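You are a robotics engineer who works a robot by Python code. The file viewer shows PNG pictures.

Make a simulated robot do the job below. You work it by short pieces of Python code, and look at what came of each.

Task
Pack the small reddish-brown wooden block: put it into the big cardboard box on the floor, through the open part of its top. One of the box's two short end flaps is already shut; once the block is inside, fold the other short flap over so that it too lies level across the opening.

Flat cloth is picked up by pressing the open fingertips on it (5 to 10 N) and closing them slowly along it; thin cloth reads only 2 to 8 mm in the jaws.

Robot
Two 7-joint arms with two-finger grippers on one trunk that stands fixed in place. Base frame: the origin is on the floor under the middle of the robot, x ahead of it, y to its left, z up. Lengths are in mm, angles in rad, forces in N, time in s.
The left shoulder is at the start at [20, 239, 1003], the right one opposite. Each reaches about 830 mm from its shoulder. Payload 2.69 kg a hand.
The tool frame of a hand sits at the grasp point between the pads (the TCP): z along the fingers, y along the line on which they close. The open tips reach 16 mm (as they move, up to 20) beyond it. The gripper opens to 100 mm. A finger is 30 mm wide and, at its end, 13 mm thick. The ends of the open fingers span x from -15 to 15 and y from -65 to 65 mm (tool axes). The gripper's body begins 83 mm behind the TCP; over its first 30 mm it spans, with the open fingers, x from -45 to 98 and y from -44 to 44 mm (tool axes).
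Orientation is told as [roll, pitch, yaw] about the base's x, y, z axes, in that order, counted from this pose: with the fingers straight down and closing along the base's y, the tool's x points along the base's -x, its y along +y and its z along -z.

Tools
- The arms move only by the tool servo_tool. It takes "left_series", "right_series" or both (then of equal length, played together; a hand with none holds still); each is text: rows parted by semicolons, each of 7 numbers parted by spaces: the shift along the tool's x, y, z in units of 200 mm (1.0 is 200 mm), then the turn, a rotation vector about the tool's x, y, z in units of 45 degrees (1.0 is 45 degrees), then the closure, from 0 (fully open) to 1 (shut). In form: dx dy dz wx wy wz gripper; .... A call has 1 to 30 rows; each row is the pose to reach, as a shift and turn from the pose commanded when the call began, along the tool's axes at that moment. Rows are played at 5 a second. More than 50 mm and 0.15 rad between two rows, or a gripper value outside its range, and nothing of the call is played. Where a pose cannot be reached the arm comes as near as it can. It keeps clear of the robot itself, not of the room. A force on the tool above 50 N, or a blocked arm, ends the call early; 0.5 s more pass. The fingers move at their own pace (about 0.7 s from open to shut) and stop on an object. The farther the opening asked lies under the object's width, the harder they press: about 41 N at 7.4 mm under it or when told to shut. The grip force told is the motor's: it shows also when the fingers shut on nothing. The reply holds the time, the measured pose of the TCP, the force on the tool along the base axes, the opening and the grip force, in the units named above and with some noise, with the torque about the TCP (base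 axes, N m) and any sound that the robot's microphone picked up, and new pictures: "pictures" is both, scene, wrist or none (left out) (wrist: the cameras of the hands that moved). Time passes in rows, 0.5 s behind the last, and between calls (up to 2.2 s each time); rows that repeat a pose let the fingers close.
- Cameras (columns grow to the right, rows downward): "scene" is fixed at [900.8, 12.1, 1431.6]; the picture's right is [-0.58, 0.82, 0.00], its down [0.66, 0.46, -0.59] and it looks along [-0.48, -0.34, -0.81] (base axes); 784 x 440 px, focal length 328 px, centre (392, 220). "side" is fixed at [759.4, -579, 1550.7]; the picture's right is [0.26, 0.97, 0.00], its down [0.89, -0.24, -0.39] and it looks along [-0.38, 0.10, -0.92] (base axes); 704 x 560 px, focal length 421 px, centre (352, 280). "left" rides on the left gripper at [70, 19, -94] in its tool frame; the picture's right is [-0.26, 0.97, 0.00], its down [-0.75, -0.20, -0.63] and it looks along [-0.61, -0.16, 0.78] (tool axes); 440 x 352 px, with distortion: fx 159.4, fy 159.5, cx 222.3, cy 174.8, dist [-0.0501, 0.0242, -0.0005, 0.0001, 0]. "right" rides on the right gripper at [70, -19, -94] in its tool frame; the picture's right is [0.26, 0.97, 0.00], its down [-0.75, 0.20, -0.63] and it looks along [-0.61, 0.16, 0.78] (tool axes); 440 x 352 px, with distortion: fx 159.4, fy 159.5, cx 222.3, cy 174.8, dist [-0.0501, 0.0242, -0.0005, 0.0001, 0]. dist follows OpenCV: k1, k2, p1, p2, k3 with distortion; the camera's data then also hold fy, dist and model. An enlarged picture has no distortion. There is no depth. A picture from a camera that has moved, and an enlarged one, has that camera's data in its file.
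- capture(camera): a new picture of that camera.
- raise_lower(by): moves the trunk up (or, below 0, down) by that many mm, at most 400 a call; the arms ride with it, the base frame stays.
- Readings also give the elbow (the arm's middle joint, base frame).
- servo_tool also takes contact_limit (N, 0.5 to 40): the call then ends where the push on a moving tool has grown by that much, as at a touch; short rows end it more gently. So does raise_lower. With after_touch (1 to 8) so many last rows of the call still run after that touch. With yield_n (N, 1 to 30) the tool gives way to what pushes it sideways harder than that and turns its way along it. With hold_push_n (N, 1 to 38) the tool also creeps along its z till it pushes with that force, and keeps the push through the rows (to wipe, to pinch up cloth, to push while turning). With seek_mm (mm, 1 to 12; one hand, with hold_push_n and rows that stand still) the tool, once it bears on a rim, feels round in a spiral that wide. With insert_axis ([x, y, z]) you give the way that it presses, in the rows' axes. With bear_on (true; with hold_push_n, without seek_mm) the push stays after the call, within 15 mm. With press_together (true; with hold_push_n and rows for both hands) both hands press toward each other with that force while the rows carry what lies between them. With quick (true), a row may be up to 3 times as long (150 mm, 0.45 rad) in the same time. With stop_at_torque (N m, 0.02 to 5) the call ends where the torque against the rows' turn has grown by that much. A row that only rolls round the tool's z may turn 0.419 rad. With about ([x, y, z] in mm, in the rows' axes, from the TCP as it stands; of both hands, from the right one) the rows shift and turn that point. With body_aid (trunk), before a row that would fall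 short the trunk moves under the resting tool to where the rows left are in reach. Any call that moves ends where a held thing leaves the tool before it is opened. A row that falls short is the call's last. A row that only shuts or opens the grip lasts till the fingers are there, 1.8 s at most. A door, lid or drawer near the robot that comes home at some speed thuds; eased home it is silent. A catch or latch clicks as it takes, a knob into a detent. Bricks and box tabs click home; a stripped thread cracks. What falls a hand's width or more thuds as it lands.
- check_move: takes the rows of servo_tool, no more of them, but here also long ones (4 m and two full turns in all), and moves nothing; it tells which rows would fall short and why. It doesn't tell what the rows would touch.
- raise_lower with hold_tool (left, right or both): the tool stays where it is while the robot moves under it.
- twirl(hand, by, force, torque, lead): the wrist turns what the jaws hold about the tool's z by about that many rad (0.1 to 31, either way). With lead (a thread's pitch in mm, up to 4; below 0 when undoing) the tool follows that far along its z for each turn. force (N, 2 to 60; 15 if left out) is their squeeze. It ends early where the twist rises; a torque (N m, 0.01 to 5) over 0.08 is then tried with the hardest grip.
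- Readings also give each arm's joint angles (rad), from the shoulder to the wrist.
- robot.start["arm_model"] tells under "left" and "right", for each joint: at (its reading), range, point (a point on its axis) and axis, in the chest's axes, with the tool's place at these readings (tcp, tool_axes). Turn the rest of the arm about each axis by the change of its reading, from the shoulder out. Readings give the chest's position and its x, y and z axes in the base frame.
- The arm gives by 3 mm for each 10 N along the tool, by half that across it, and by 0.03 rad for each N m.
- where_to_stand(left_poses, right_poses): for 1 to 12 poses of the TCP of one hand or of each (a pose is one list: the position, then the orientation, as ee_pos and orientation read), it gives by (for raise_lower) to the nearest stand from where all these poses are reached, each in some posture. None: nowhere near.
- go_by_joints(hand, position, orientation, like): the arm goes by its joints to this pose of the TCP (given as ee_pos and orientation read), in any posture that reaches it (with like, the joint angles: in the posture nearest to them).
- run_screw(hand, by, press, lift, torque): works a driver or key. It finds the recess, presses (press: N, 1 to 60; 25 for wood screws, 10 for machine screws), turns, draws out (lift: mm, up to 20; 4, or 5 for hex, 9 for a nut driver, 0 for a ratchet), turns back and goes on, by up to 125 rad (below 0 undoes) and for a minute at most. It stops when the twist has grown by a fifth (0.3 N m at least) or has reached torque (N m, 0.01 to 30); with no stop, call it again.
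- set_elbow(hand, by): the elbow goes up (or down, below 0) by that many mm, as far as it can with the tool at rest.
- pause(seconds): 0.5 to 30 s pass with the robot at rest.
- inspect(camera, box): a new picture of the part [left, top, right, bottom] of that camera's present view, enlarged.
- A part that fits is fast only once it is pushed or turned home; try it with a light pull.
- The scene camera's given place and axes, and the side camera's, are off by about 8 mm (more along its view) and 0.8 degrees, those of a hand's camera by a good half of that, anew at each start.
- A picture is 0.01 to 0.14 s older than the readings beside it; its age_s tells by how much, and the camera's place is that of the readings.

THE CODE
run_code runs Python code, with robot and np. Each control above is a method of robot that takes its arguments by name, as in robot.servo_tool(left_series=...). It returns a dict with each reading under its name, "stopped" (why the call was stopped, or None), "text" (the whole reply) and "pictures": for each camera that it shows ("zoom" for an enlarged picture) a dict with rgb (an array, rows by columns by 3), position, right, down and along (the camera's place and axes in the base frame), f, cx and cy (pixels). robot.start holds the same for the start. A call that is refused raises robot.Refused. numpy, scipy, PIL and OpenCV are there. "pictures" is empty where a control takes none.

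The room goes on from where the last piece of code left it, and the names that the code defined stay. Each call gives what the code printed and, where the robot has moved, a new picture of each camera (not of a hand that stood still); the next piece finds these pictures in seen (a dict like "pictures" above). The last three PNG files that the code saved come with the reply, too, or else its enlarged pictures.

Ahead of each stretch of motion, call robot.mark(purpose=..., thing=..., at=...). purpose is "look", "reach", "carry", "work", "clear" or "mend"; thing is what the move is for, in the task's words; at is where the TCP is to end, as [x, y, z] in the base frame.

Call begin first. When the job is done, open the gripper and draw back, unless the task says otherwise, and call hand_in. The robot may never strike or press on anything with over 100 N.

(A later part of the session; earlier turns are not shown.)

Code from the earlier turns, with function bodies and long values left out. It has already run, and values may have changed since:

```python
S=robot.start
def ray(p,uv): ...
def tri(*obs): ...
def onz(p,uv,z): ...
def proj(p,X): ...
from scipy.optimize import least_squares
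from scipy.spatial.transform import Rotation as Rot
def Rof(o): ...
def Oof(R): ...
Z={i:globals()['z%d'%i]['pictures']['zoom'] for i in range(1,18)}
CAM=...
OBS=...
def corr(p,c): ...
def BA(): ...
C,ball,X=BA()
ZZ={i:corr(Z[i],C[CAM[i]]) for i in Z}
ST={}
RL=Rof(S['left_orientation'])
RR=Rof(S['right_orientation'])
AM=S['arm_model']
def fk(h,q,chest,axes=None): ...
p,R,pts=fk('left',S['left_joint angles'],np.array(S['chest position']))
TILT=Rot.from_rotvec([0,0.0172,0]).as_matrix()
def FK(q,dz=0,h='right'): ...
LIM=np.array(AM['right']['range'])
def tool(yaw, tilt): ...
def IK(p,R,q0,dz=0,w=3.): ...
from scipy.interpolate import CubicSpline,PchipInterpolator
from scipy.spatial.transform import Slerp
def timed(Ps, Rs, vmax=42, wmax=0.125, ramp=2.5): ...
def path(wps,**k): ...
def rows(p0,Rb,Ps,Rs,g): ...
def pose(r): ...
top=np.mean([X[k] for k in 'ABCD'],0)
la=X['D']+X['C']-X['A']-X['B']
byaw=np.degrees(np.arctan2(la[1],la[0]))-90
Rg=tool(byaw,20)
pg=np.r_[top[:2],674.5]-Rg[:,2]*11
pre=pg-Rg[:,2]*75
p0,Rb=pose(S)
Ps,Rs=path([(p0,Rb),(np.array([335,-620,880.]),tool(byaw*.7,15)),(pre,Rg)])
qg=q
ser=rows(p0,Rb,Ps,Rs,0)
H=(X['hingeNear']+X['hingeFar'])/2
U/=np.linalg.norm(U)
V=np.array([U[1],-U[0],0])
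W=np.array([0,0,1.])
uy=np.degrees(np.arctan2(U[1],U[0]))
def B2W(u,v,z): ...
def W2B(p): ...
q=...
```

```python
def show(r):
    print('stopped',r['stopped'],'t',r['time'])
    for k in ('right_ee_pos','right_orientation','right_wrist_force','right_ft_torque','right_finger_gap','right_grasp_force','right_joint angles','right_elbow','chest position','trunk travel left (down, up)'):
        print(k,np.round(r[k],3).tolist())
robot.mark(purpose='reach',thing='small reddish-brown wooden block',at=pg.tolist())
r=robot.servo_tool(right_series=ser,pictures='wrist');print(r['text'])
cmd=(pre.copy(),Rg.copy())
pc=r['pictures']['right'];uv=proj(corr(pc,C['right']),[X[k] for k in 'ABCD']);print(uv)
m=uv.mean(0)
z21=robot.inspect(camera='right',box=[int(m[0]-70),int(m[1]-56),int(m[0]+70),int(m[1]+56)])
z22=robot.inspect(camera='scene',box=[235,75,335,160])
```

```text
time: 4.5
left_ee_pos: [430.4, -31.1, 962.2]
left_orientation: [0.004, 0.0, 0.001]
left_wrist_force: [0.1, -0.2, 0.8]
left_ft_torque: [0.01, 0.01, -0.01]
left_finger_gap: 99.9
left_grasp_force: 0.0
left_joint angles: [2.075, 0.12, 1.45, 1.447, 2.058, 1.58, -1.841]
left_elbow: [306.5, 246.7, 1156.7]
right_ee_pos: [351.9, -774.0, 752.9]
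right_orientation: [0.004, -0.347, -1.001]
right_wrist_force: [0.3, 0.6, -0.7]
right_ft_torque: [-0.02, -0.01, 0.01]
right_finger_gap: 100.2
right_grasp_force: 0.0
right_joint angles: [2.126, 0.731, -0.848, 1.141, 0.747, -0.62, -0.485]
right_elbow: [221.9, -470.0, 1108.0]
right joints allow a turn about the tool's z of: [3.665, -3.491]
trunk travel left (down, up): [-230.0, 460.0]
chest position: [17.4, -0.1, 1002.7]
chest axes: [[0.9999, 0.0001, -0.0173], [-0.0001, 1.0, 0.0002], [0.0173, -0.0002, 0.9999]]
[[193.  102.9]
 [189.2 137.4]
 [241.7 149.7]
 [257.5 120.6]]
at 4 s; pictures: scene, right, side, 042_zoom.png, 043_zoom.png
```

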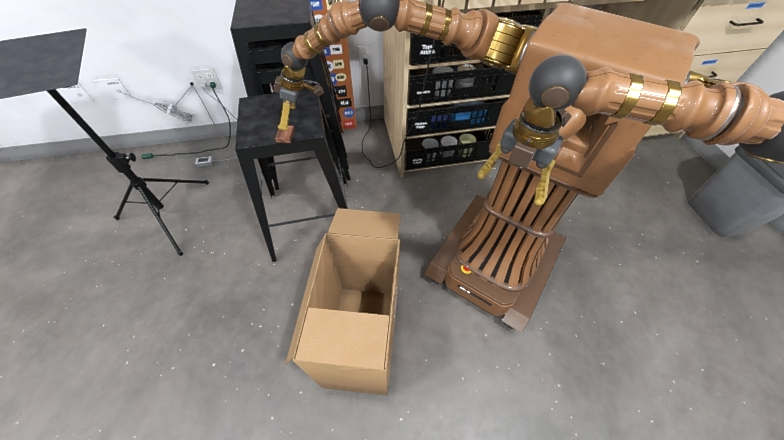

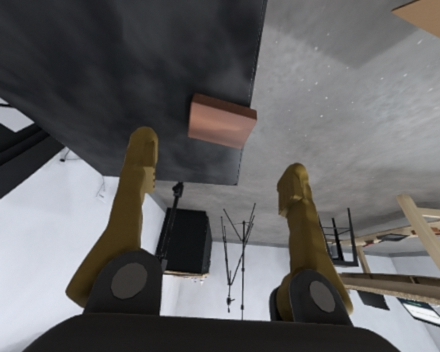

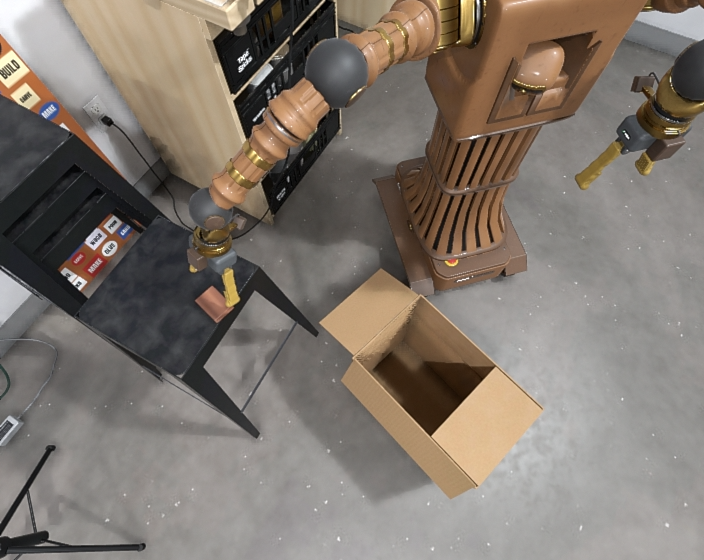

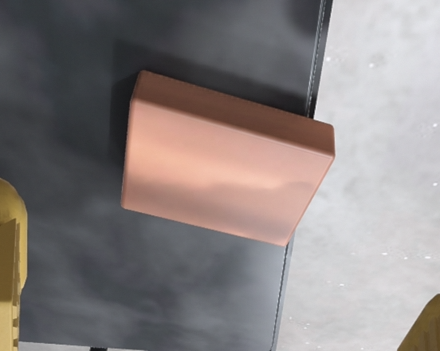

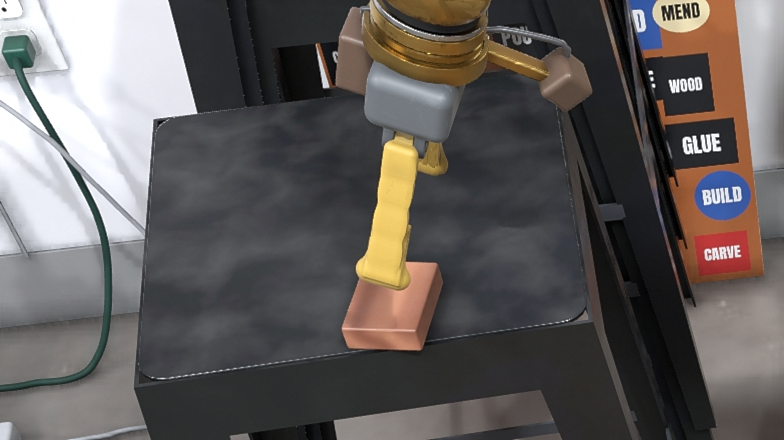

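```python
Z[21]=z21['pictures']['zoom'];CAM[21]='right'
for k,uv in (('A',(131,97)),('B',(121,207)),('C',(287,246)),('D',(335,156)),('Db',(333,124))):OBS[k][21]=uv
C,ball,X=BA()
ZZ={i:corr(Z[i],C[CAM[i]]) for i in Z}
for k,v in X.items():print(k,v)
top=np.mean([X[k] for k in 'ABCD'],0);la=X['D']+X['C']-X['A']-X['B'];byaw=np.degrees(np.arctan2(la[1],la[0]))-90
print(top,byaw,np.linalg.norm(la)/2)
```

```text
19.703097141087675
fL- 10 [-0.6  3. ]
fL- 11 [2.7 0.1]
fL+ 11 [0.2 3.6]
screwR [ 212.4 -125.1  197.5]
screwL [212.2 124.9 197.3]
speck [335.2 120.3  -0.1]
bR [ 278.7 -229.7   82.3]
bL [278.9 229.9  82.6]
fR- [ 298.8 -375.2  938.5]
fR+ [ 298.8 -259.5  938.8]
fL- [438.5 -89.7 954.9]
fL+ [438.5  25.9 955.4]
tipNear [ 273.2 -371.5  429.7]
tipFar [ 389.7 -584.6  430.9]
hingeNear [ 396.2 -296.2  474.6]
hingeFar [ 519.6 -522.8  474.5]
endNear [762.4 -99.1 474.2]
endFar [ 883.9 -323.9  474.3]
shutNear [ 635.8 -175.6  479.7]
shutFar [ 752.2 -388.4  476.3]
A [ 323.4 -797.2  679.4]
B [ 349.9 -839.   679.4]
C [ 407.7 -802.   679.6]
D [ 381.3 -761.   679.6]
Cb [ 408.1 -802.4  663.1]
Db [ 381.6 -761.   662.5]
[ 365.6 -799.8  679.5] -57.68728215519816 68.46258092911027
at 4 s; pictures: none, as the robot has not moved
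```

```python
pg=np.r_[top[:2],676.0]-Rg[:,2]*11
p0,Rb=pose(r)
Ps,Rs=path([(p0,Rb),(pg,Rg)],vmax=18)
robot.mark(purpose='reach',thing='small reddish-brown wooden block',at=pg.tolist())
r=robot.servo_tool(right_series=rows(p0,Rb,Ps,Rs,0));show(r)
if np.linalg.norm(r['right_wrist_force'])<4 and not r['stopped']:
    r=robot.servo_tool(right_series='; '.join('0 0 0 0 0 0 %.2f'%g for g in(.15,.28,.36,.42)));show(r)
z23=robot.inspect(camera='scene',box=[250,95,320,155])
```

```text
stopped None t 6.1
right_ee_pos [361.1, -798.6, 687.5]
right_orientation [0.002, -0.344, -1.012]
right_wrist_force [-0.6, 0.2, -0.4]
right_ft_torque [-0.03, 0.0, -0.01]
right_finger_gap 100.2
right_grasp_force 0.1
right_joint angles [1.812, 0.846, -0.663, 0.845, 0.759, -0.66, -0.398]
right_elbow [220.6, -495.6, 1026.7]
chest position [17.5, -0.1, 1002.7]
trunk travel left (down, up) [-230.0, 460.0]
stopped None t 8.2
right_ee_pos [360.9, -798.9, 687.5]
right_orientation [0.001, -0.344, -1.011]
right_wrist_force [0.1, 0.1, 0.0]
right_ft_torque [-0.01, -0.02, 0.01]
right_finger_gap 70.2
right_grasp_force 38.7
right_joint angles [1.812, 0.846, -0.661, 0.845, 0.757, -0.658, -0.4]
right_elbow [220.6, -495.6, 1026.7]
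chest position [17.4, 0.1, 1002.7]
trunk travel left (down, up) [-230.0, 460.0]
at 8 s; pictures: scene, right, side, 047_zoom.png
```

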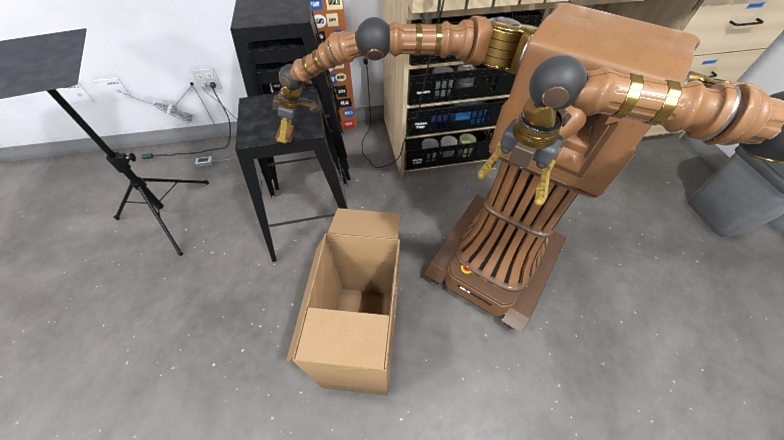

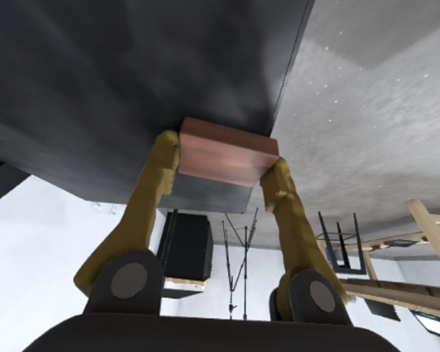

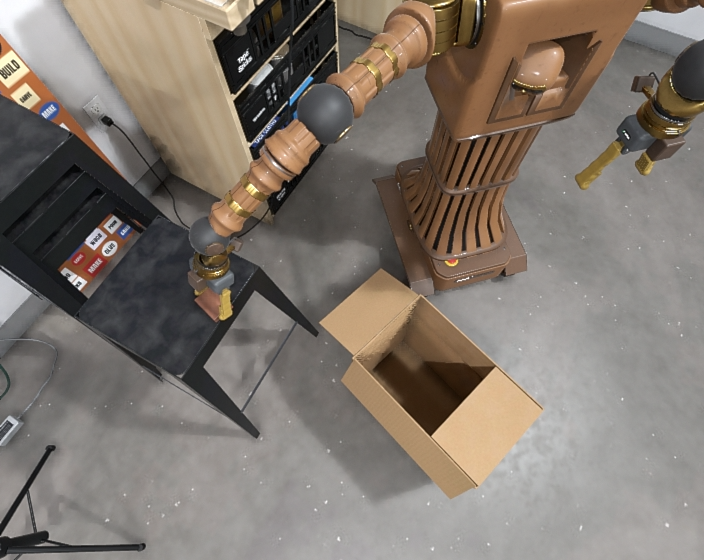

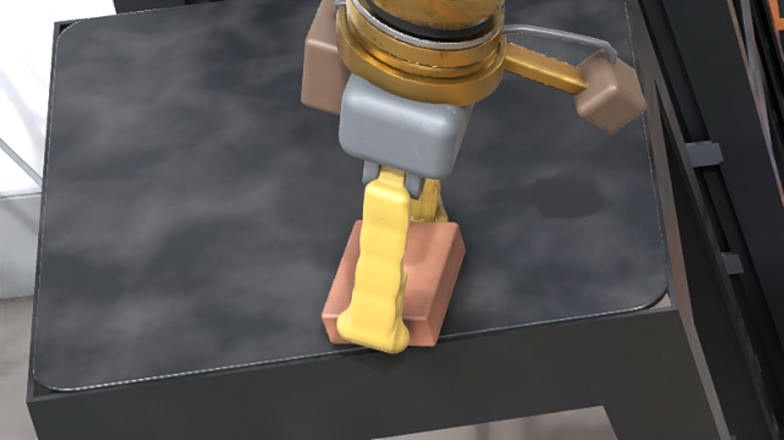

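```python
cmd=(pre+Rg@(Rb.T@(pg-p0)),Rg@Rb.T@Rg);print(cmd[0],Oof(cmd[1]).round(3).tolist())
H=(X['hingeNear']+X['hingeFar'])/2
def boxdist(P):
    b=W2B(np.atleast_2d(P));d=[]
    for lo,hi in(((0,-129,0),(5,129,480)),((0,-129,0),(416,-124,475)),((0,124,0),(416,129,475)),((268,-124,470),(416,124,480))):
        d.append(np.linalg.norm(np.maximum(0,np.maximum(np.array(lo)-b,b-np.array(hi))),axis=1))
    return np.min(d,0)
def grid(a,b,c):return np.array([[x,y,z] for x in a for y in b for z in c],float)
HP=np.r_[grid((-15,15),(-65,65),(18,-20,-60)),grid((-25,25),(-50,50),(-90,-125)),grid((-45,),(-15,15),(-83,-118)),grid((65,98),(-38,-3),(-83,-125))]
def clear(q,dz):
    p,R,pts=FK(q,dz);t=np.linspace(0,1,25)[:,None]
    fa=pts[5]*(1-t)+pts[4]*t;rad=np.interp(t[:,0],[0,.12,.3,.4,.65,1],[44,42,36,33,34,44])
    wr=pts[5]*(1-t)+(p-R[:,2]*125)*t
    return np.array([(boxdist(fa)-rad).min(),(boxdist(wr)-44).min(),boxdist(HP@R.T+p).min()])
qn=np.array(r['right_joint angles'])
print(FK(qn)[0],r['right_ee_pos'])
for tilt in(10,15):
  for wu,wv in((85,-45),(95,-40),(105,-40),(100,-25),(115,-50)):
    for wz in(430,445,460,475):
        R=tool(-20,tilt);p=B2W(wu,wv,wz)+205*R[:,2]
        q,e=IK(p,R,qn,-230);print(tilt,wu,wv,wz,p,round(q[3],2),round(e,1),clear(q,-230))
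```

```text
[ 362.4 -798.4  688.8] [-0.004, -0.351, -1.011]
[ 361.5 -797.   687.5] [360.9, -798.9, 687.5]
10 85 -45 430 [ 544.5 -341.5  228.1] 0.75 0.0 [10.2 35.   0. ]
10 85 -45 445 [ 544.5 -341.5  243.1] 0.84 0.0 [17. 35.  0.]
10 85 -45 460 [ 544.5 -341.5  258.1] 0.92 0.0 [22.9 35.   0. ]
10 85 -45 475 [ 544.5 -341.5  273.1] 0.99 0.0 [28.4 35.   0. ]
10 95 -40 430 [ 555.7 -341.2  228.1] 0.63 0.1 [10.3 40.   6.7]
10 95 -40 445 [ 555.7 -341.2  243.1] 0.74 0.0 [19.  40.   6.8]
10 95 -40 460 [ 555.7 -341.2  258.1] 0.83 0.0 [25.7 40.   6.8]
10 95 -40 475 [ 555.7 -341.2  273.1] 0.91 0.0 [31.8 40.   6.8]
10 105 -40 430 [ 564.5 -336.4  228.1] 0.53 0.1 [ 7.5 40.  16.7]
10 105 -40 445 [ 564.5 -336.4  243.1] 0.66 0.1 [17.3 40.  16.7]
10 105 -40 460 [ 564.5 -336.4  258.1] 0.76 0.0 [24.4 40.  16.8]
10 105 -40 475 [ 564.5 -336.4  273.1] 0.84 0.0 [30.9 40.  16.8]
10 100 -25 430 [ 567.3 -352.   228.1] 0.43 0.2 [15.  50.9 11.6]
10 100 -25 445 [ 567.3 -352.   243.1] 0.59 0.1 [27.2 51.  11.7]
10 100 -25 460 [ 567.3 -352.   258.1] 0.7 0.0 [36.3 51.  11.7]
10 100 -25 475 [ 567.3 -352.   273.1] 0.79 0.0 [43.5 51.  11.8]
10 115 -50 430 [ 568.5 -322.8  228.1] 0.5 0.1 [-0.5 29.9 14.1]
10 115 -50 445 [ 568.5 -322.8  243.1] 0.64 0.1 [ 8.4 30.  14.1]
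10 115 -50 460 [ 568.5 -322.8  258.1] 0.74 0.0 [15.3 30.  14.1]
10 115 -50 475 [ 568.5 -322.8  273.1] 0.83 0.0 [21.7 30.  14.1]
15 85 -45 430 [ 560.9 -347.5  232. ] 0.75 0.0 [10.6 35.   2.5]
15 85 -45 445 [ 560.9 -347.5  247. ] 0.84 0.0 [17.5 35.   2.5]
15 85 -45 460 [ 560.9 -347.5  262. ] 0.92 0.0 [23.4 35.   2.5]
15 85 -45 475 [ 560.9 -347.5  277. ] 0.99 0.0 [28.8 35.   2.5]
15 95 -40 430 [ 572.1 -347.1  232. ] 0.63 0.1 [10.4 40.  12.5]
15 95 -40 445 [ 572.1 -347.1  247. ] 0.74 0.0 [19.2 40.  12.5]
15 95 -40 460 [ 572.1 -347.1  262. ] 0.83 0.0 [26.  40.  12.5]
15 95 -40 475 [ 572.1 -347.1  277. ] 0.91 0.0 [32.1 40.  12.5]
15 105 -40 430 [ 580.9 -342.4  232. ] 0.53 0.1 [ 7.3 40.  22.4]
15 105 -40 445 [ 580.9 -342.4  247. ] 0.66 0.1 [17.3 40.  22.5]
15 105 -40 460 [ 580.9 -342.4  262. ] 0.76 0.0 [24.5 40.  22.5]
15 105 -40 475 [ 580.9 -342.4  277. ] 0.84 0.0 [31.1 40.  22.5]
15 100 -25 430 [ 583.7 -357.9  232. ] 0.43 0.2 [14.8 50.9 17.4]
15 100 -25 445 [ 583.7 -357.9  247. ] 0.59 0.1 [27.2 51.  17.5]
15 100 -25 460 [ 583.7 -357.9  262. ] 0.7 0.0 [36.5 51.  17.5]
15 100 -25 475 [ 583.7 -357.9  277. ] 0.79 0.0 [43.7 51.  17.5]
15 115 -50 430 [ 584.9 -328.8  232. ] 0.5 0.1 [-0.7 29.9 20.6]
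15 115 -50 445 [ 584.9 -328.8  247. ] 0.64 0.1 [ 8.3 30.  20.6]
15 115 -50 460 [ 584.9 -328.8  262. ] 0.74 0.0 [15.3 30.  20.6]
15 115 -50 475 [ 584.9 -328.8  277. ] 0.83 0.0 [21.8 30.  20.6]
at 8 s; pictures: none, as the robot has not moved
```

```python
def go(Ps,Rs,g,**k):
    global cmd,r
    r=robot.servo_tool(right_series=rows(cmd[0],cmd[1],Ps,Rs,g),**k)
    cmd=(np.array(Ps[-1]),np.array(Rs[-1])) if not r['stopped'] else pose(r)
    show(r);print('aim',Ps[-1]);print([l for l in r['text'].split('\n') if not l.startswith(('left','right_','chest','trunk','time'))])
Rd=tool(-22,16)
pd=B2W(104,-27,448)+205*Rd[:,2]
pover=B2W(115,-15,880)+205*Rd[:,2]
Ps,Rs=path([cmd,(cmd[0]+[2,10,42],cmd[1]),(np.array([470,-600,750.]),tool(-42,18)),(pover,Rd)],vmax=38,ramp=3.5)
print(len(Ps),pd,pover);print(Ps[:4])
print(robot.check_move(right_series=rows(cmd[0],cmd[1],Ps,Rs,.42))['text'])
robot.mark(purpose='carry',thing='small reddish-brown wooden block',at=pd.tolist())
go(Ps,Rs,.42)
```

```text
18 [ 588.8 -357.3  250.9] [ 604.2 -362.6  682.9]
[[ 362.5 -797.3  697.5]
 [ 363.1 -794.1  716.2]
 [ 368.6 -776.9  735.5]
 [ 384.9 -745.5  741.8]]
every row is in reach
stopped None t 12.9
right_ee_pos [601.3, -360.6, 681.7]
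right_orientation [0.0, -0.275, -0.386]
right_wrist_force [-0.5, -0.4, 0.2]
right_ft_torque [-0.01, 0.01, 0.01]
right_finger_gap 70.2
right_grasp_force 38.9
right_joint angles [1.901, -0.066, -0.447, 1.257, 0.775, -0.508, -0.297]
right_elbow [332.5, -230.1, 1082.8]
chest position [16.8, 0.1, 1002.3]
trunk travel left (down, up) [-230.0, 460.0]
aim [ 604.2 -362.6  682.9]
["right joints allow a turn about the tool's z of: [3.491, -3.84]"]
at 13 s; pictures: scene, right, side
```

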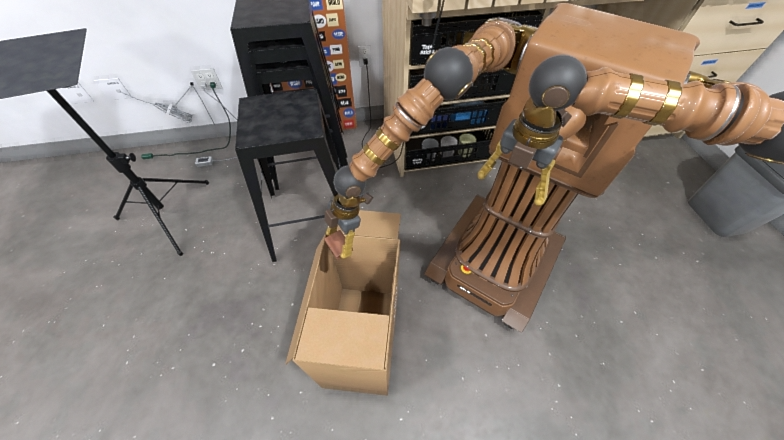

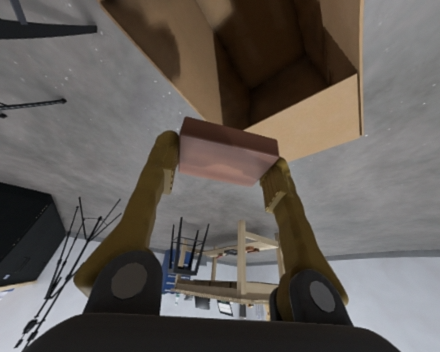

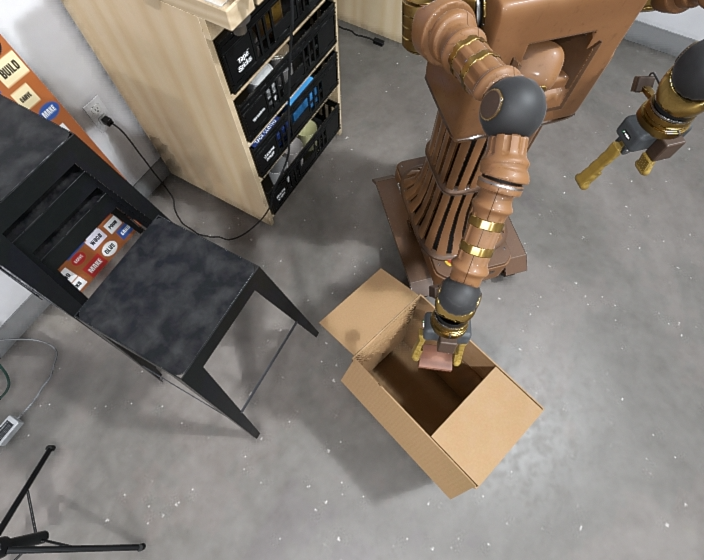

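```python
pc=corr(seen['right'],C['right'])
print(proj(pc,[X['shutNear'],X['endNear']]),W2B(onz(pc,(358,73),478)),W2B(onz(pc,(361,135),475)),W2B(r['right_ee_pos']))
pb=np.array(r['right_ee_pos'])
robot.mark(purpose='carry',thing='small reddish-brown wooden block',at=pd.tolist())
r=robot.raise_lower(by=-230);show(r)
cmd=(cmd[0]+np.array(r['right_ee_pos'])-pb,cmd[1])
qn=np.array(r['right_joint angles']);print(FK(qn,-230)[0],cmd[0])
Ps,Rs=path([cmd,(pd,Rd)],vmax=24,ramp=3)
q=qn
for p,R in zip(Ps,Rs):
    q,e=IK(p,R,q,-230);print(p,round(q[3],2),round(e,1),clear(q,-230))
print(robot.check_move(right_series=rows(cmd[0],cmd[1],Ps,Rs,.42))['text'])
```

```text
[[356.5  73.3]
 [362.5 134.4]] [ 269.9 -122.9  478. ] [ 415.  -124.7  475. ] [149.4  25.5 681.7]
stopped None t 16.3
right_ee_pos [601.8, -361.0, 453.9]
right_orientation [0.002, -0.275, -0.386]
right_wrist_force [0.5, 0.1, -0.7]
right_ft_torque [-0.01, -0.04, 0.01]
right_finger_gap 70.2
right_grasp_force 38.9
right_joint angles [1.892, -0.065, -0.449, 1.234, 0.759, -0.52, -0.276]
right_elbow [333.5, -232.3, 849.4]
chest position [14.5, -0.3, 773.4]
trunk travel left (down, up) [0.0, 690.0]
[ 597.5 -360.2  454.3] [ 604.7 -363.   455.1]
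[ 604.2 -362.8  448.8] 1.18 0.0 [155.1 108.6  38.9]
[ 603.1 -362.4  434.6] 1.17 0.0 [142.9 100.   39.8]
[ 601.3 -361.8  412.4] 1.14 0.0 [124.6  88.8  40. ]
[ 599.5 -361.1  388.7] 1.1 0.0 [106.2  80.   31.4]
[ 597.6 -360.5  364.9] 1.05 0.0 [89.5 74.3 30.1]
[ 595.8 -359.8  341.2] 0.99 0.0 [75.3 68.8 28.7]
[ 593.9 -359.1  317.4] 0.91 0.0 [63.  63.2 27.4]
[ 592.1 -358.5  293.7] 0.82 0.0 [50.4 56.9 26.1]
[ 590.4 -357.9  271.5] 0.72 0.0 [39.2 54.2 24.9]
[ 589.3 -357.5  257.3] 0.64 0.0 [31.4 53.4 24.1]
[ 588.8 -357.3  250.9] 0.59 0.0 [27.3 53.  23.8]
every row is in reach
at 16 s; pictures: scene, right, left, side
```

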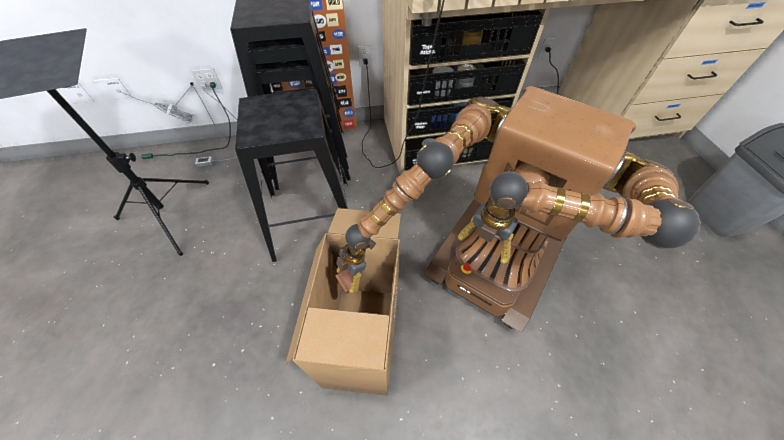

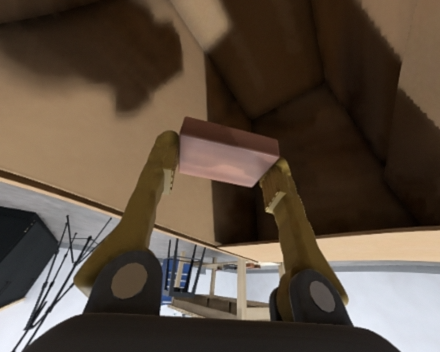

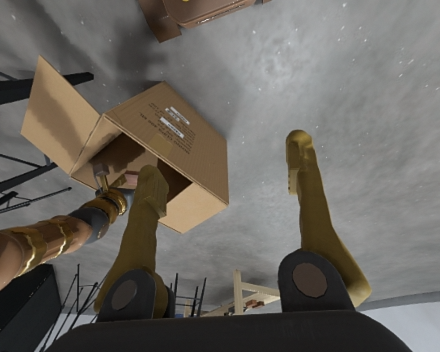

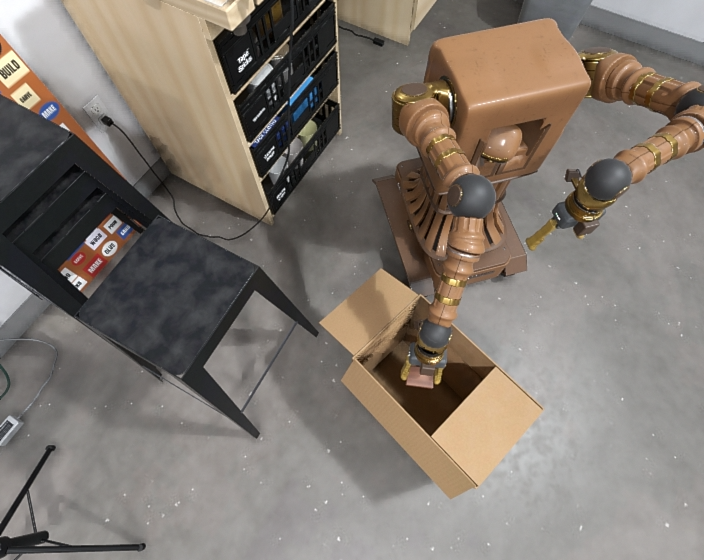

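```python
pd=pd+[0,0,-10]
Ps,Rs=path([cmd,(pd,Rd)],vmax=24,ramp=3)
q,e=IK(pd,Rd,q,-230);print(q[3],e,clear(q,-230))
t=robot.check_move(right_series=rows(cmd[0],cmd[1],Ps,Rs,.42))['text'];print(t)
if t.startswith('every row'):
    robot.mark(purpose='carry',thing='small reddish-brown wooden block',at=pd.tolist())
    go(Ps,Rs,.42)
    print(clear(np.array(r['right_joint angles']),-230))
    za=robot.inspect(camera='scene',box=[280,160,450,340])
    zb=robot.inspect(camera='left',box=[20,70,200,240])
```

```text
0.4911631260680475 0.04056260555328107 [19.5 53.  23.7]
every row is in reach
stopped None t 19.5
right_ee_pos [584.8, -356.7, 239.0]
right_orientation [-0.003, -0.272, -0.386]
right_wrist_force [-0.8, 0.5, -0.8]
right_ft_torque [0.01, 0.0, 0.05]
right_finger_gap 70.2
right_grasp_force 39.4
right_joint angles [1.25, 0.033, -0.469, 0.583, 0.723, -0.469, -0.052]
right_elbow [315.3, -262.3, 646.0]
chest position [14.6, -0.3, 773.4]
trunk travel left (down, up) [0.0, 690.0]
aim [ 588.8 -357.3  240.9]
["right joints allow a turn about the tool's z of: [2.967, -3.142]"]
[19.3 48.1 19.6]
at 19 s; pictures: scene, right, side, 057_zoom.png, 058_zoom.png
```

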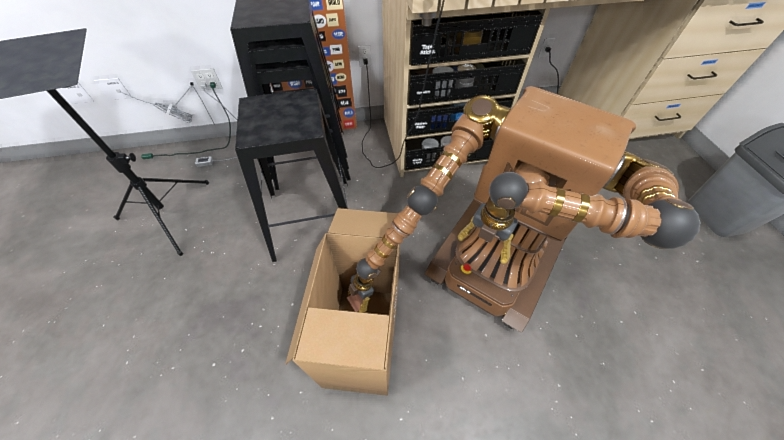

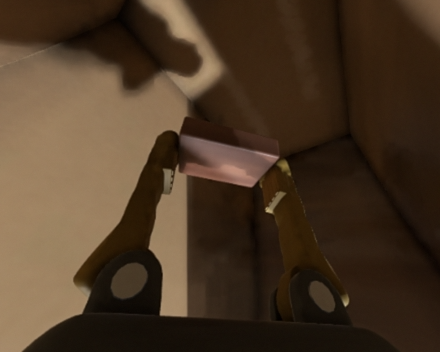

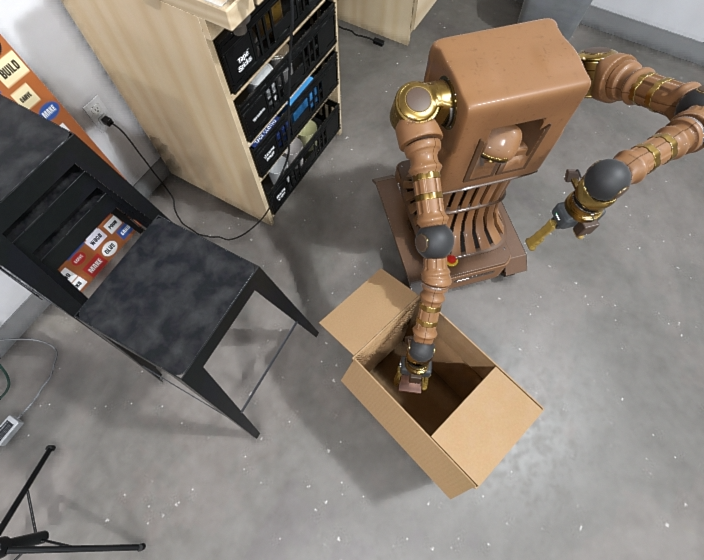

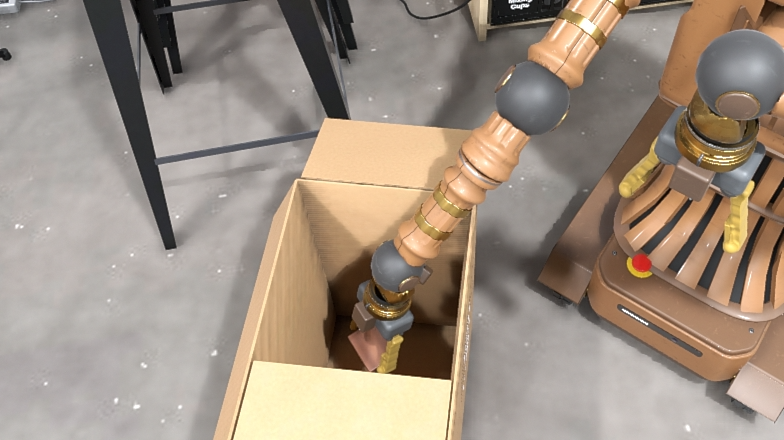

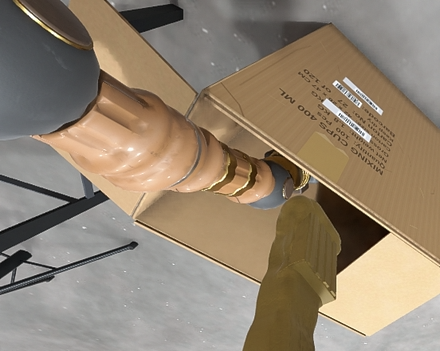

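```python
robot.mark(purpose='clear',thing='small reddish-brown wooden block',at=pd.tolist())
go([cmd[0]]*2,[cmd[1]]*2,[.2,.1])
zc=robot.inspect(camera='side',box=[345,320,475,440])
HZ=477.;FL=151.;VV=-20.
def tcp_from_F(F,tau):
    R=tool(uy,tau);return B2W(F[0],VV,F[1])-12.5*R[:,2],R
def tau_of(th): return float(np.interp(th,[0,150,200],[28,62,66]))
def fold(th):
    tau=tau_of(th);t=np.radians(th);s=np.radians(tau)
    e=np.array([np.cos(t),np.sin(t)]);n=np.array([-e[1],e[0]]);a=np.array([np.sin(s),-np.cos(s)]);b=np.array([np.cos(s),np.sin(s)])
    h=np.array([0,HZ])
    F=h+FL*e+32*a-17.5*b if th>90+tau else h+(FL-32)*e+n*(9+8.5*abs(n@b))
    return tcp_from_F(F,tau)
def flapdist(P,th):
    b=W2B(P);t=np.radians(th);du=b[:,0];dz=b[:,2]-HZ
    l=np.c_[du*np.cos(t)+dz*np.sin(t),b[:,1],-du*np.sin(t)+dz*np.cos(t)]
    return np.linalg.norm(np.maximum(0,np.maximum(np.array([0,-122,-2])-l,l-np.array([FL,122,2]))),axis=1)
HP2=np.r_[HP[12:],grid((-15,0,15),(-20,20),np.arange(-85,21,5))]
under=tcp_from_F((-124,392),66)
wps=[cmd,(B2W(149,22,440),Rd),(B2W(120,14,525),tool(-15,19)),(B2W(0,-5,550),tool(7,38)),(B2W(-150,-18,502),tool(25,59)),tcp_from_F((-186,432),65),tcp_from_F((-165,397),66),under]
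PsA,RsA=path(wps,vmax=38,ramp=3)
print(len(PsA))
q=np.array(r['right_joint angles'])
for p,R in zip(PsA,RsA):
    q,e=IK(p,R,q,-230);print(W2B(p),np.round(q,2).tolist(),round(e,1),clear(q,-230),flapdist(HP2@R.T+p,198).min().round(1),W2B(FK(q,-230)[2][3]))
for th in range(198,-10,-12):
    p,R=fold(th);q,e=IK(p,R,q,-230);print(th,W2B(p),np.round(q,2).tolist(),round(e,1),clear(q,-230),flapdist(HP2@R.T+p,th).min().round(1),FK(q,-230)[2][3])
print(robot.check_move(right_series=rows(cmd[0],cmd[1],PsA,RsA,.1))['text'])
```

```text
stopped None t 20.4
right_ee_pos [586.1, -356.4, 240.1]
right_orientation [0.001, -0.27, -0.385]
right_wrist_force [-0.3, 0.5, 0.1]
right_ft_torque [0.04, -0.01, 0.02]
right_finger_gap 90.6
right_grasp_force 0.1
right_joint angles [1.246, 0.037, -0.469, 0.571, 0.723, -0.476, -0.054]
right_elbow [316.1, -264.6, 644.7]
chest position [14.5, -0.3, 773.4]
trunk travel left (down, up) [0.0, 690.0]
aim [ 588.8 -357.3  240.9]
["right joints allow a turn about the tool's z of: [2.967, -3.142]", 'heard: thud']
23
[141.2  17.3 250.8] [1.26, 0.04, -0.48, 0.57, 0.72, -0.49, -0.04] 0.0 [28.  53.7 25. ] 128.5 [ -46.5 -191.1  646. ]
[143.6  18.6 273.2] [1.36, 0.02, -0.45, 0.7, 0.73, -0.46, -0.11] 0.0 [40.7 55.  27.5] 111.3 [ -33.7 -191.1  674.7]
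[146.4  20.1 308. ] [1.49, 0.01, -0.42, 0.86, 0.73, -0.44, -0.16] 0.0 [57.8 60.7 30.2] 81.6 [ -21.9 -191.3  714.1]
[148.1  21.1 345.4] [1.61, -0.01, -0.4, 0.99, 0.73, -0.44, -0.2] 0.0 [78.  69.7 32. ] 51.5 [ -15.3 -193.1  752.4]
[148.9  21.7 382.9] [1.72, -0.02, -0.4, 1.09, 0.72, -0.45, -0.23] 0.0 [102.5  78.4  32.7] 37.1 [ -12.8 -196.8  787.4]
[149.   21.9 420.4] [1.81, -0.04, -0.41, 1.17, 0.71, -0.47, -0.24] 0.0 [131.   92.2  40.2] 44.7 [ -13.1 -202.5  819.5]
[147.5  21.6 457.8] [1.92, -0.04, -0.4, 1.26, 0.7, -0.48, -0.28] 0.0 [159.2 110.   45.1] 52.3 [ -17.7 -207.4  852.2]
[138.2  18.9 494. ] [2.04, -0.03, -0.38, 1.37, 0.68, -0.46, -0.36] 0.0 [184.1 126.9  46.5] 71.0 [ -29.3 -210.4  889.1]
[119.7  13.9 525.2] [2.17, 0.01, -0.34, 1.52, 0.66, -0.4, -0.47] 0.0 [204.  140.1  62.1] 92.9 [ -50.4 -209.   927.4]
[ 98.7   9.7 534.9] [2.29, 0.16, -0.22, 1.68, 0.59, -0.2, -0.64] 0.0 [200.2 133.5  58.1] 88.4 [ -92.8 -179.3  955.4]
[ 68.5   4.7 542.6] [2.4, 0.37, -0.14, 1.85, 0.46, -0.01, -0.78] 0.0 [199.6 129.1  45.9] 67.6 [-152.2 -141.7  970.8]
[ 34.5  -0.4 547.9] [2.51, 0.58, -0.14, 2.0, 0.29, 0.13, -0.89] 0.0 [204.7 130.7  43.8] 50.3 [-218.1 -109.6  970.1]
[  2.3  -4.7 550. ] [2.64, 0.77, -0.21, 2.11, 0.13, 0.2, -1.0] 0.0 [214.8 138.3  51.1] 46.3 [-282.8  -88.2  956.4]
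[-34.2  -8.9 546.9] [2.85, 0.98, -0.39, 2.18, -0.06, 0.21, -1.1] 0.0 [230.4 152.2  46.1] 48.9 [-356.   -77.2  927.8]
[-70.5 -12.3 538.2] [2.95, 0.99, -0.63, 2.21, -0.99, 0.28, -0.34] 0.4 [249.3 170.3  63. ] 52.0 [-377.5  -82.3  927. ]
[-105.6  -15.1  525.4] [2.95, 0.99, -0.82, 2.18, -1.46, 0.49, -0.03] 0.1 [271.8 192.9  85.7] 50.9 [-382.8  -82.   923.3]
[-139.   -17.3  508.7] [2.91, 1.04, -0.95, 2.11, -1.69, 0.71, 0.04] 0.0 [296.7 218.  114.5] 45.7 [-387.8  -74.7  906. ]
[-168.6  -18.9  486.7] [2.87, 1.13, -1.03, 2.02, -1.82, 0.87, 0.04] 0.0 [319.5 241.8 143.2] 34.4 [-397.1  -66.6  879. ]
[-191.5  -19.8  457.2] [2.83, 1.24, -1.06, 1.9, -1.91, 0.95, 0.04] 0.0 [337.  261.  167.6] 33.2 [-409.7  -60.7  843.9]
[-192.9  -20.   421.5] [2.82, 1.39, -1.03, 1.78, -2.0, 0.95, 0.05] 0.0 [336.3 262.6 170.3] 24.9 [-425.7  -60.2  799.6]
[-167.7  -20.   399.9] [2.86, 1.5, -0.96, 1.73, -2.05, 0.84, 0.07] 0.0 [311.1 237.9 145.2] 21.1 [-434.7  -63.2  768.3]
[-145.4  -20.   397.3] [2.89, 1.53, -0.92, 1.73, -2.07, 0.75, 0.09] 0.0 [288.7 215.6 122.9] 14.4 [-436.2  -64.3  757.8]
[-135.4  -20.   397.1] [2.91, 1.55, -0.9, 1.74, -2.08, 0.72, 0.09] 0.0 [278.7 205.6 112.9] 10.6 [-436.6  -64.7  753.4]
198 [-133.   -20.   406.4] [2.91, 1.52, -0.9, 1.77, -2.05, 0.71, 0.08] 0.0 [276.2 203.  110.4] 2.0 [  45.8 -561.2  763.2]
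186 [-139.9  -20.   437.1] [2.92, 1.39, -0.95, 1.86, -1.97, 0.75, 0.06] 0.0 [284.6 209.3 117.3] 1.7 [  54.4 -559.5  802.8]
174 [-140.4  -20.   468.5] [2.94, 1.27, -0.98, 1.94, -1.92, 0.77, 0.07] 0.0 [289.9 212.3 117.6] 1.3 [  60.9 -553.4  839.6]
162 [-134.2  -20.   499.2] [2.95, 1.16, -0.97, 2.02, -1.88, 0.77, 0.09] 0.0 [292.2 213.  114. ] 1.0 [  68.  -543.5  873.6]
150 [-122.8  -20.   527.2] [2.95, 1.06, -0.94, 2.07, -1.84, 0.76, 0.13] 0.0 [292.1 212.1 112.6] 0.2 [  75.2 -531.2  903. ]
138 [-110.8  -20.   550.1] [2.95, 0.96, -0.89, 2.12, -1.82, 0.71, 0.19] 0.0 [292.1 212.1 113.6] 0.0 [  82.3 -515.8  931.2]
126 [-94.1 -20.  570.2] [2.94, 0.88, -0.82, 2.15, -1.8, 0.64, 0.27] 0.0 [290.1 210.3 110.5] 0.0 [  89.8 -499.9  954. ]
114 [-73.5 -20.  586.4] [2.92, 0.8, -0.73, 2.16, -1.78, 0.58, 0.35] 0.0 [285.9 206.7 107.7] 0.0 [ 100.9 -483.5  972.1]
102 [-49.7 -20.  598. ] [2.87, 0.73, -0.63, 2.15, -1.77, 0.53, 0.44] 0.0 [279.6 201.4 105.2] 0.0 [ 116.8 -466.4  985.6]
90 [-24.  -20.  604.3] [2.81, 0.66, -0.53, 2.12, -1.76, 0.49, 0.54] 0.0 [271.1 194.3 103.2] 0.0 [ 137.8 -448.   994.8]
78 [  2.5 -20.  604.9] [2.73, 0.59, -0.44, 2.07, -1.76, 0.46, 0.64] 0.0 [260.5 185.4 101.6] 0.0 [ 162.5 -428.   999.3]
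66 [ 28.6 -20.  599.9] [2.64, 0.52, -0.37, 2.01, -1.76, 0.44, 0.73] 0.0 [247.9 174.8  99.6] 0.0 [ 189.2 -406.8  998.8]
54 [ 53.  -20.  589.3] [2.55, 0.45, -0.31, 1.94, -1.77, 0.44, 0.83] 0.0 [233.5 162.6  98.4] 0.0 [ 216.2 -385.2  993.1]
42 [ 74.4 -20.  573.7] [2.46, 0.38, -0.27, 1.87, -1.78, 0.44, 0.92] 0.0 [217.3 148.9  84.8] 0.0 [ 242.  -364.3  982.4]
30 [ 91.1 -20.  555.2] [2.37, 0.32, -0.25, 1.8, -1.8, 0.44, 1.01] 0.0 [200.9 134.4  68.9] 0.0 [ 264.5 -345.   968.5]
18 [103.1 -20.  534.9] [2.29, 0.26, -0.25, 1.73, -1.83, 0.45, 1.09] 0.0 [184.7 119.9  53.5] 0.0 [ 283.7 -327.7  952.6]
6 [110.9 -20.  512.6] [2.22, 0.21, -0.26, 1.67, -1.85, 0.46, 1.16] 0.0 [167.4 104.4  41.6] 0.0 [ 300.  -312.9  934.6]
-6 [113.9 -20.  489.3] [2.15, 0.21, -0.24, 1.63, -1.84, 0.45, 1.17] 0.0 [146.8  85.8  38.3] 0.0 [ 310.5 -310.8  916.6]
every row is in reach
at 20 s; pictures: scene, right, side, 061_zoom.png
```

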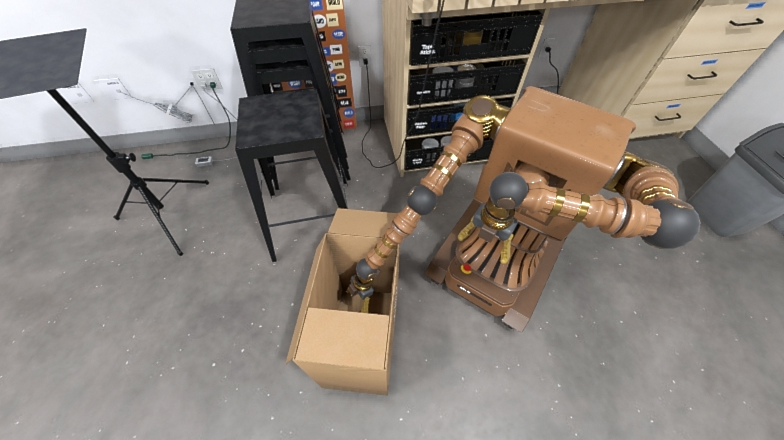

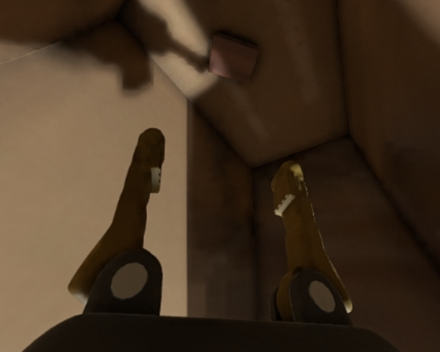

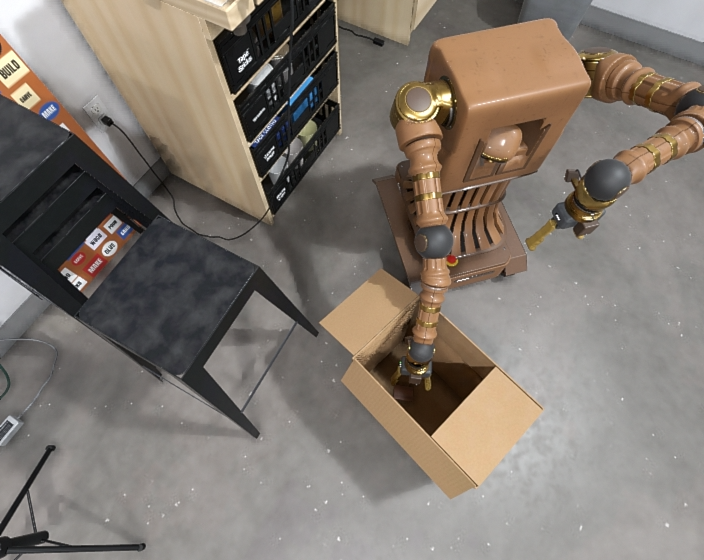

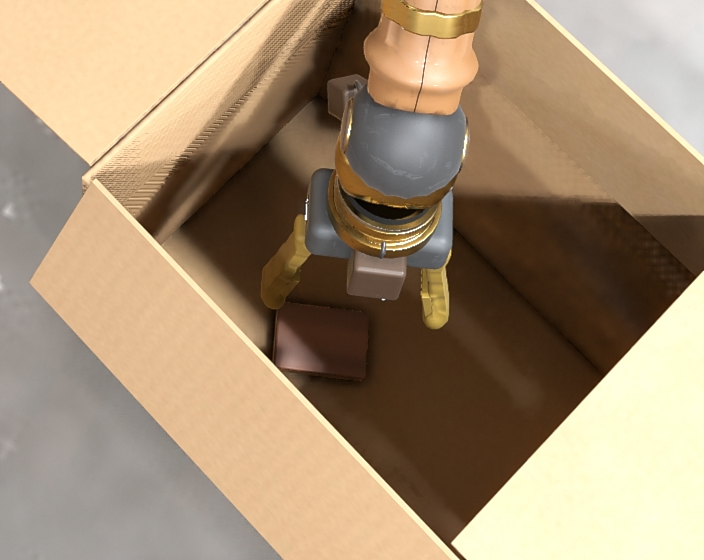

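```python
robot.mark(purpose='reach',thing='open short flap of the cardboard box',at=under[0].tolist())
g=np.interp(np.arange(len(PsA)),[5,11],[.1,1.])
go(PsA,RsA,g)
print(W2B(r['right_ee_pos']))
zd=robot.inspect(camera='side',box=[260,200,450,380])
ze=robot.inspect(camera='left',box=[0,30,140,200])
```

```text
stopped None t 26.9
right_ee_pos [326.6, -454.9, 394.9]
right_orientation [0.004, -1.155, 0.492]
right_wrist_force [0.0, 0.9, 0.0]
right_ft_torque [0.02, 0.01, 0.01]
right_finger_gap 0.0
right_grasp_force 38.6
right_joint angles [2.543, 1.534, -0.576, 1.749, -2.035, 0.754, 0.051]
right_elbow [34.8, -560.2, 756.2]
chest position [14.4, -0.4, 773.7]
trunk travel left (down, up) [0.0, 690.0]
aim [ 329.3 -456.5  397.1]
["right joints allow a turn about the tool's z of: [2.793, -2.967]"]
[-137.   -22.7  394.9]
at 27 s; pictures: scene, right, side, 065_zoom.png, 066_zoom.png
```

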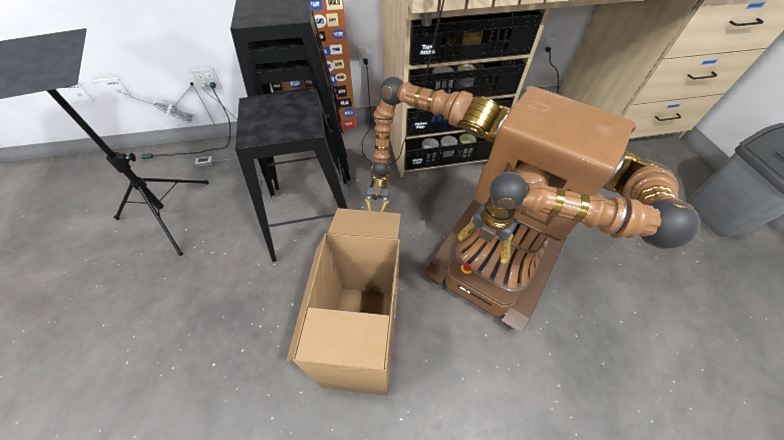

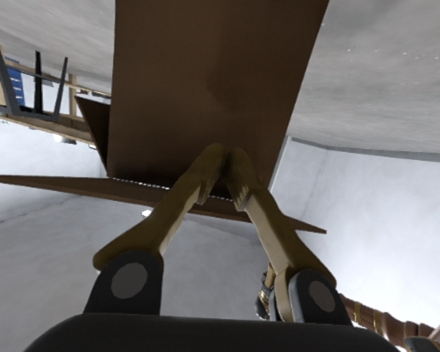

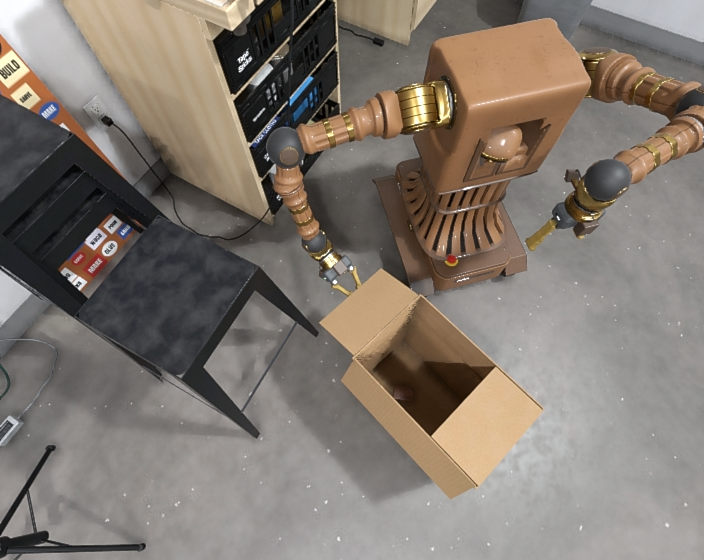

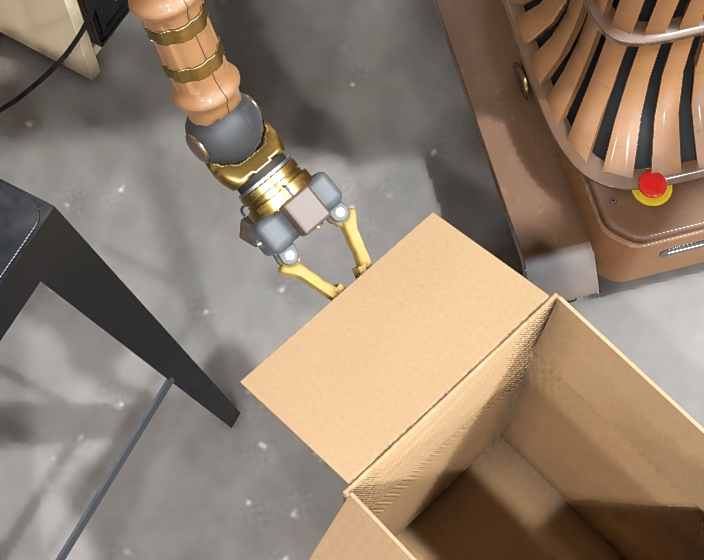

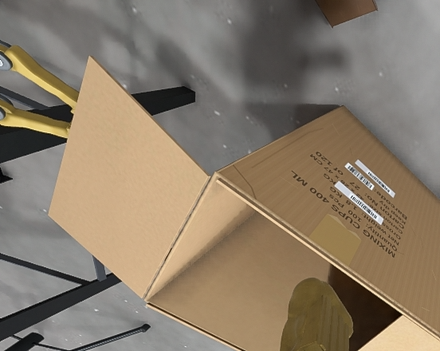

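```python
def arc(t0,t1,**k):
    w=[cmd]+[fold(t) for t in np.linspace(t0,t1,120)]
    return timed([a for a,b in w],Rot.from_matrix(np.array([b for a,b in w])),**k)
Ps,Rs=arc(197,105,vmax=15,ramp=2)
t=robot.check_move(right_series=rows(cmd[0],cmd[1],Ps,Rs,1))['text'];print(len(Ps),t)
robot.mark(purpose='work',thing='open short flap of the cardboard box',at=fold(0)[0].tolist())
if t.startswith('every row'): go(Ps,Rs,1)
zf=robot.inspect(camera='side',box=[290,255,570,510])
zg=robot.inspect(camera='scene',box=[260,200,430,400])
zh=robot.inspect(camera='left',box=[0,30,140,200])
```

```text
18 every row is in reach
stopped None t 31.1
right_ee_pos [394.9, -414.8, 593.0]
right_orientation [-0.002, -0.905, 0.497]
right_wrist_force [0.5, 0.0, 0.8]
right_ft_torque [-0.01, 0.0, 0.03]
right_finger_gap 0.0
right_grasp_force 38.5
right_joint angles [2.683, 0.539, -0.71, 2.178, -1.581, 0.833, 0.333]
right_elbow [158.7, -422.8, 1002.3]
chest position [14.4, -0.3, 773.5]
trunk travel left (down, up) [0.0, 690.0]
aim [ 399.2 -418.6  595.6]
["right joints allow a turn about the tool's z of: [2.618, -3.491]"]
at 31 s; pictures: scene, right, side, 070_zoom.png, 071_zoom.png, 072_zoom.png
```

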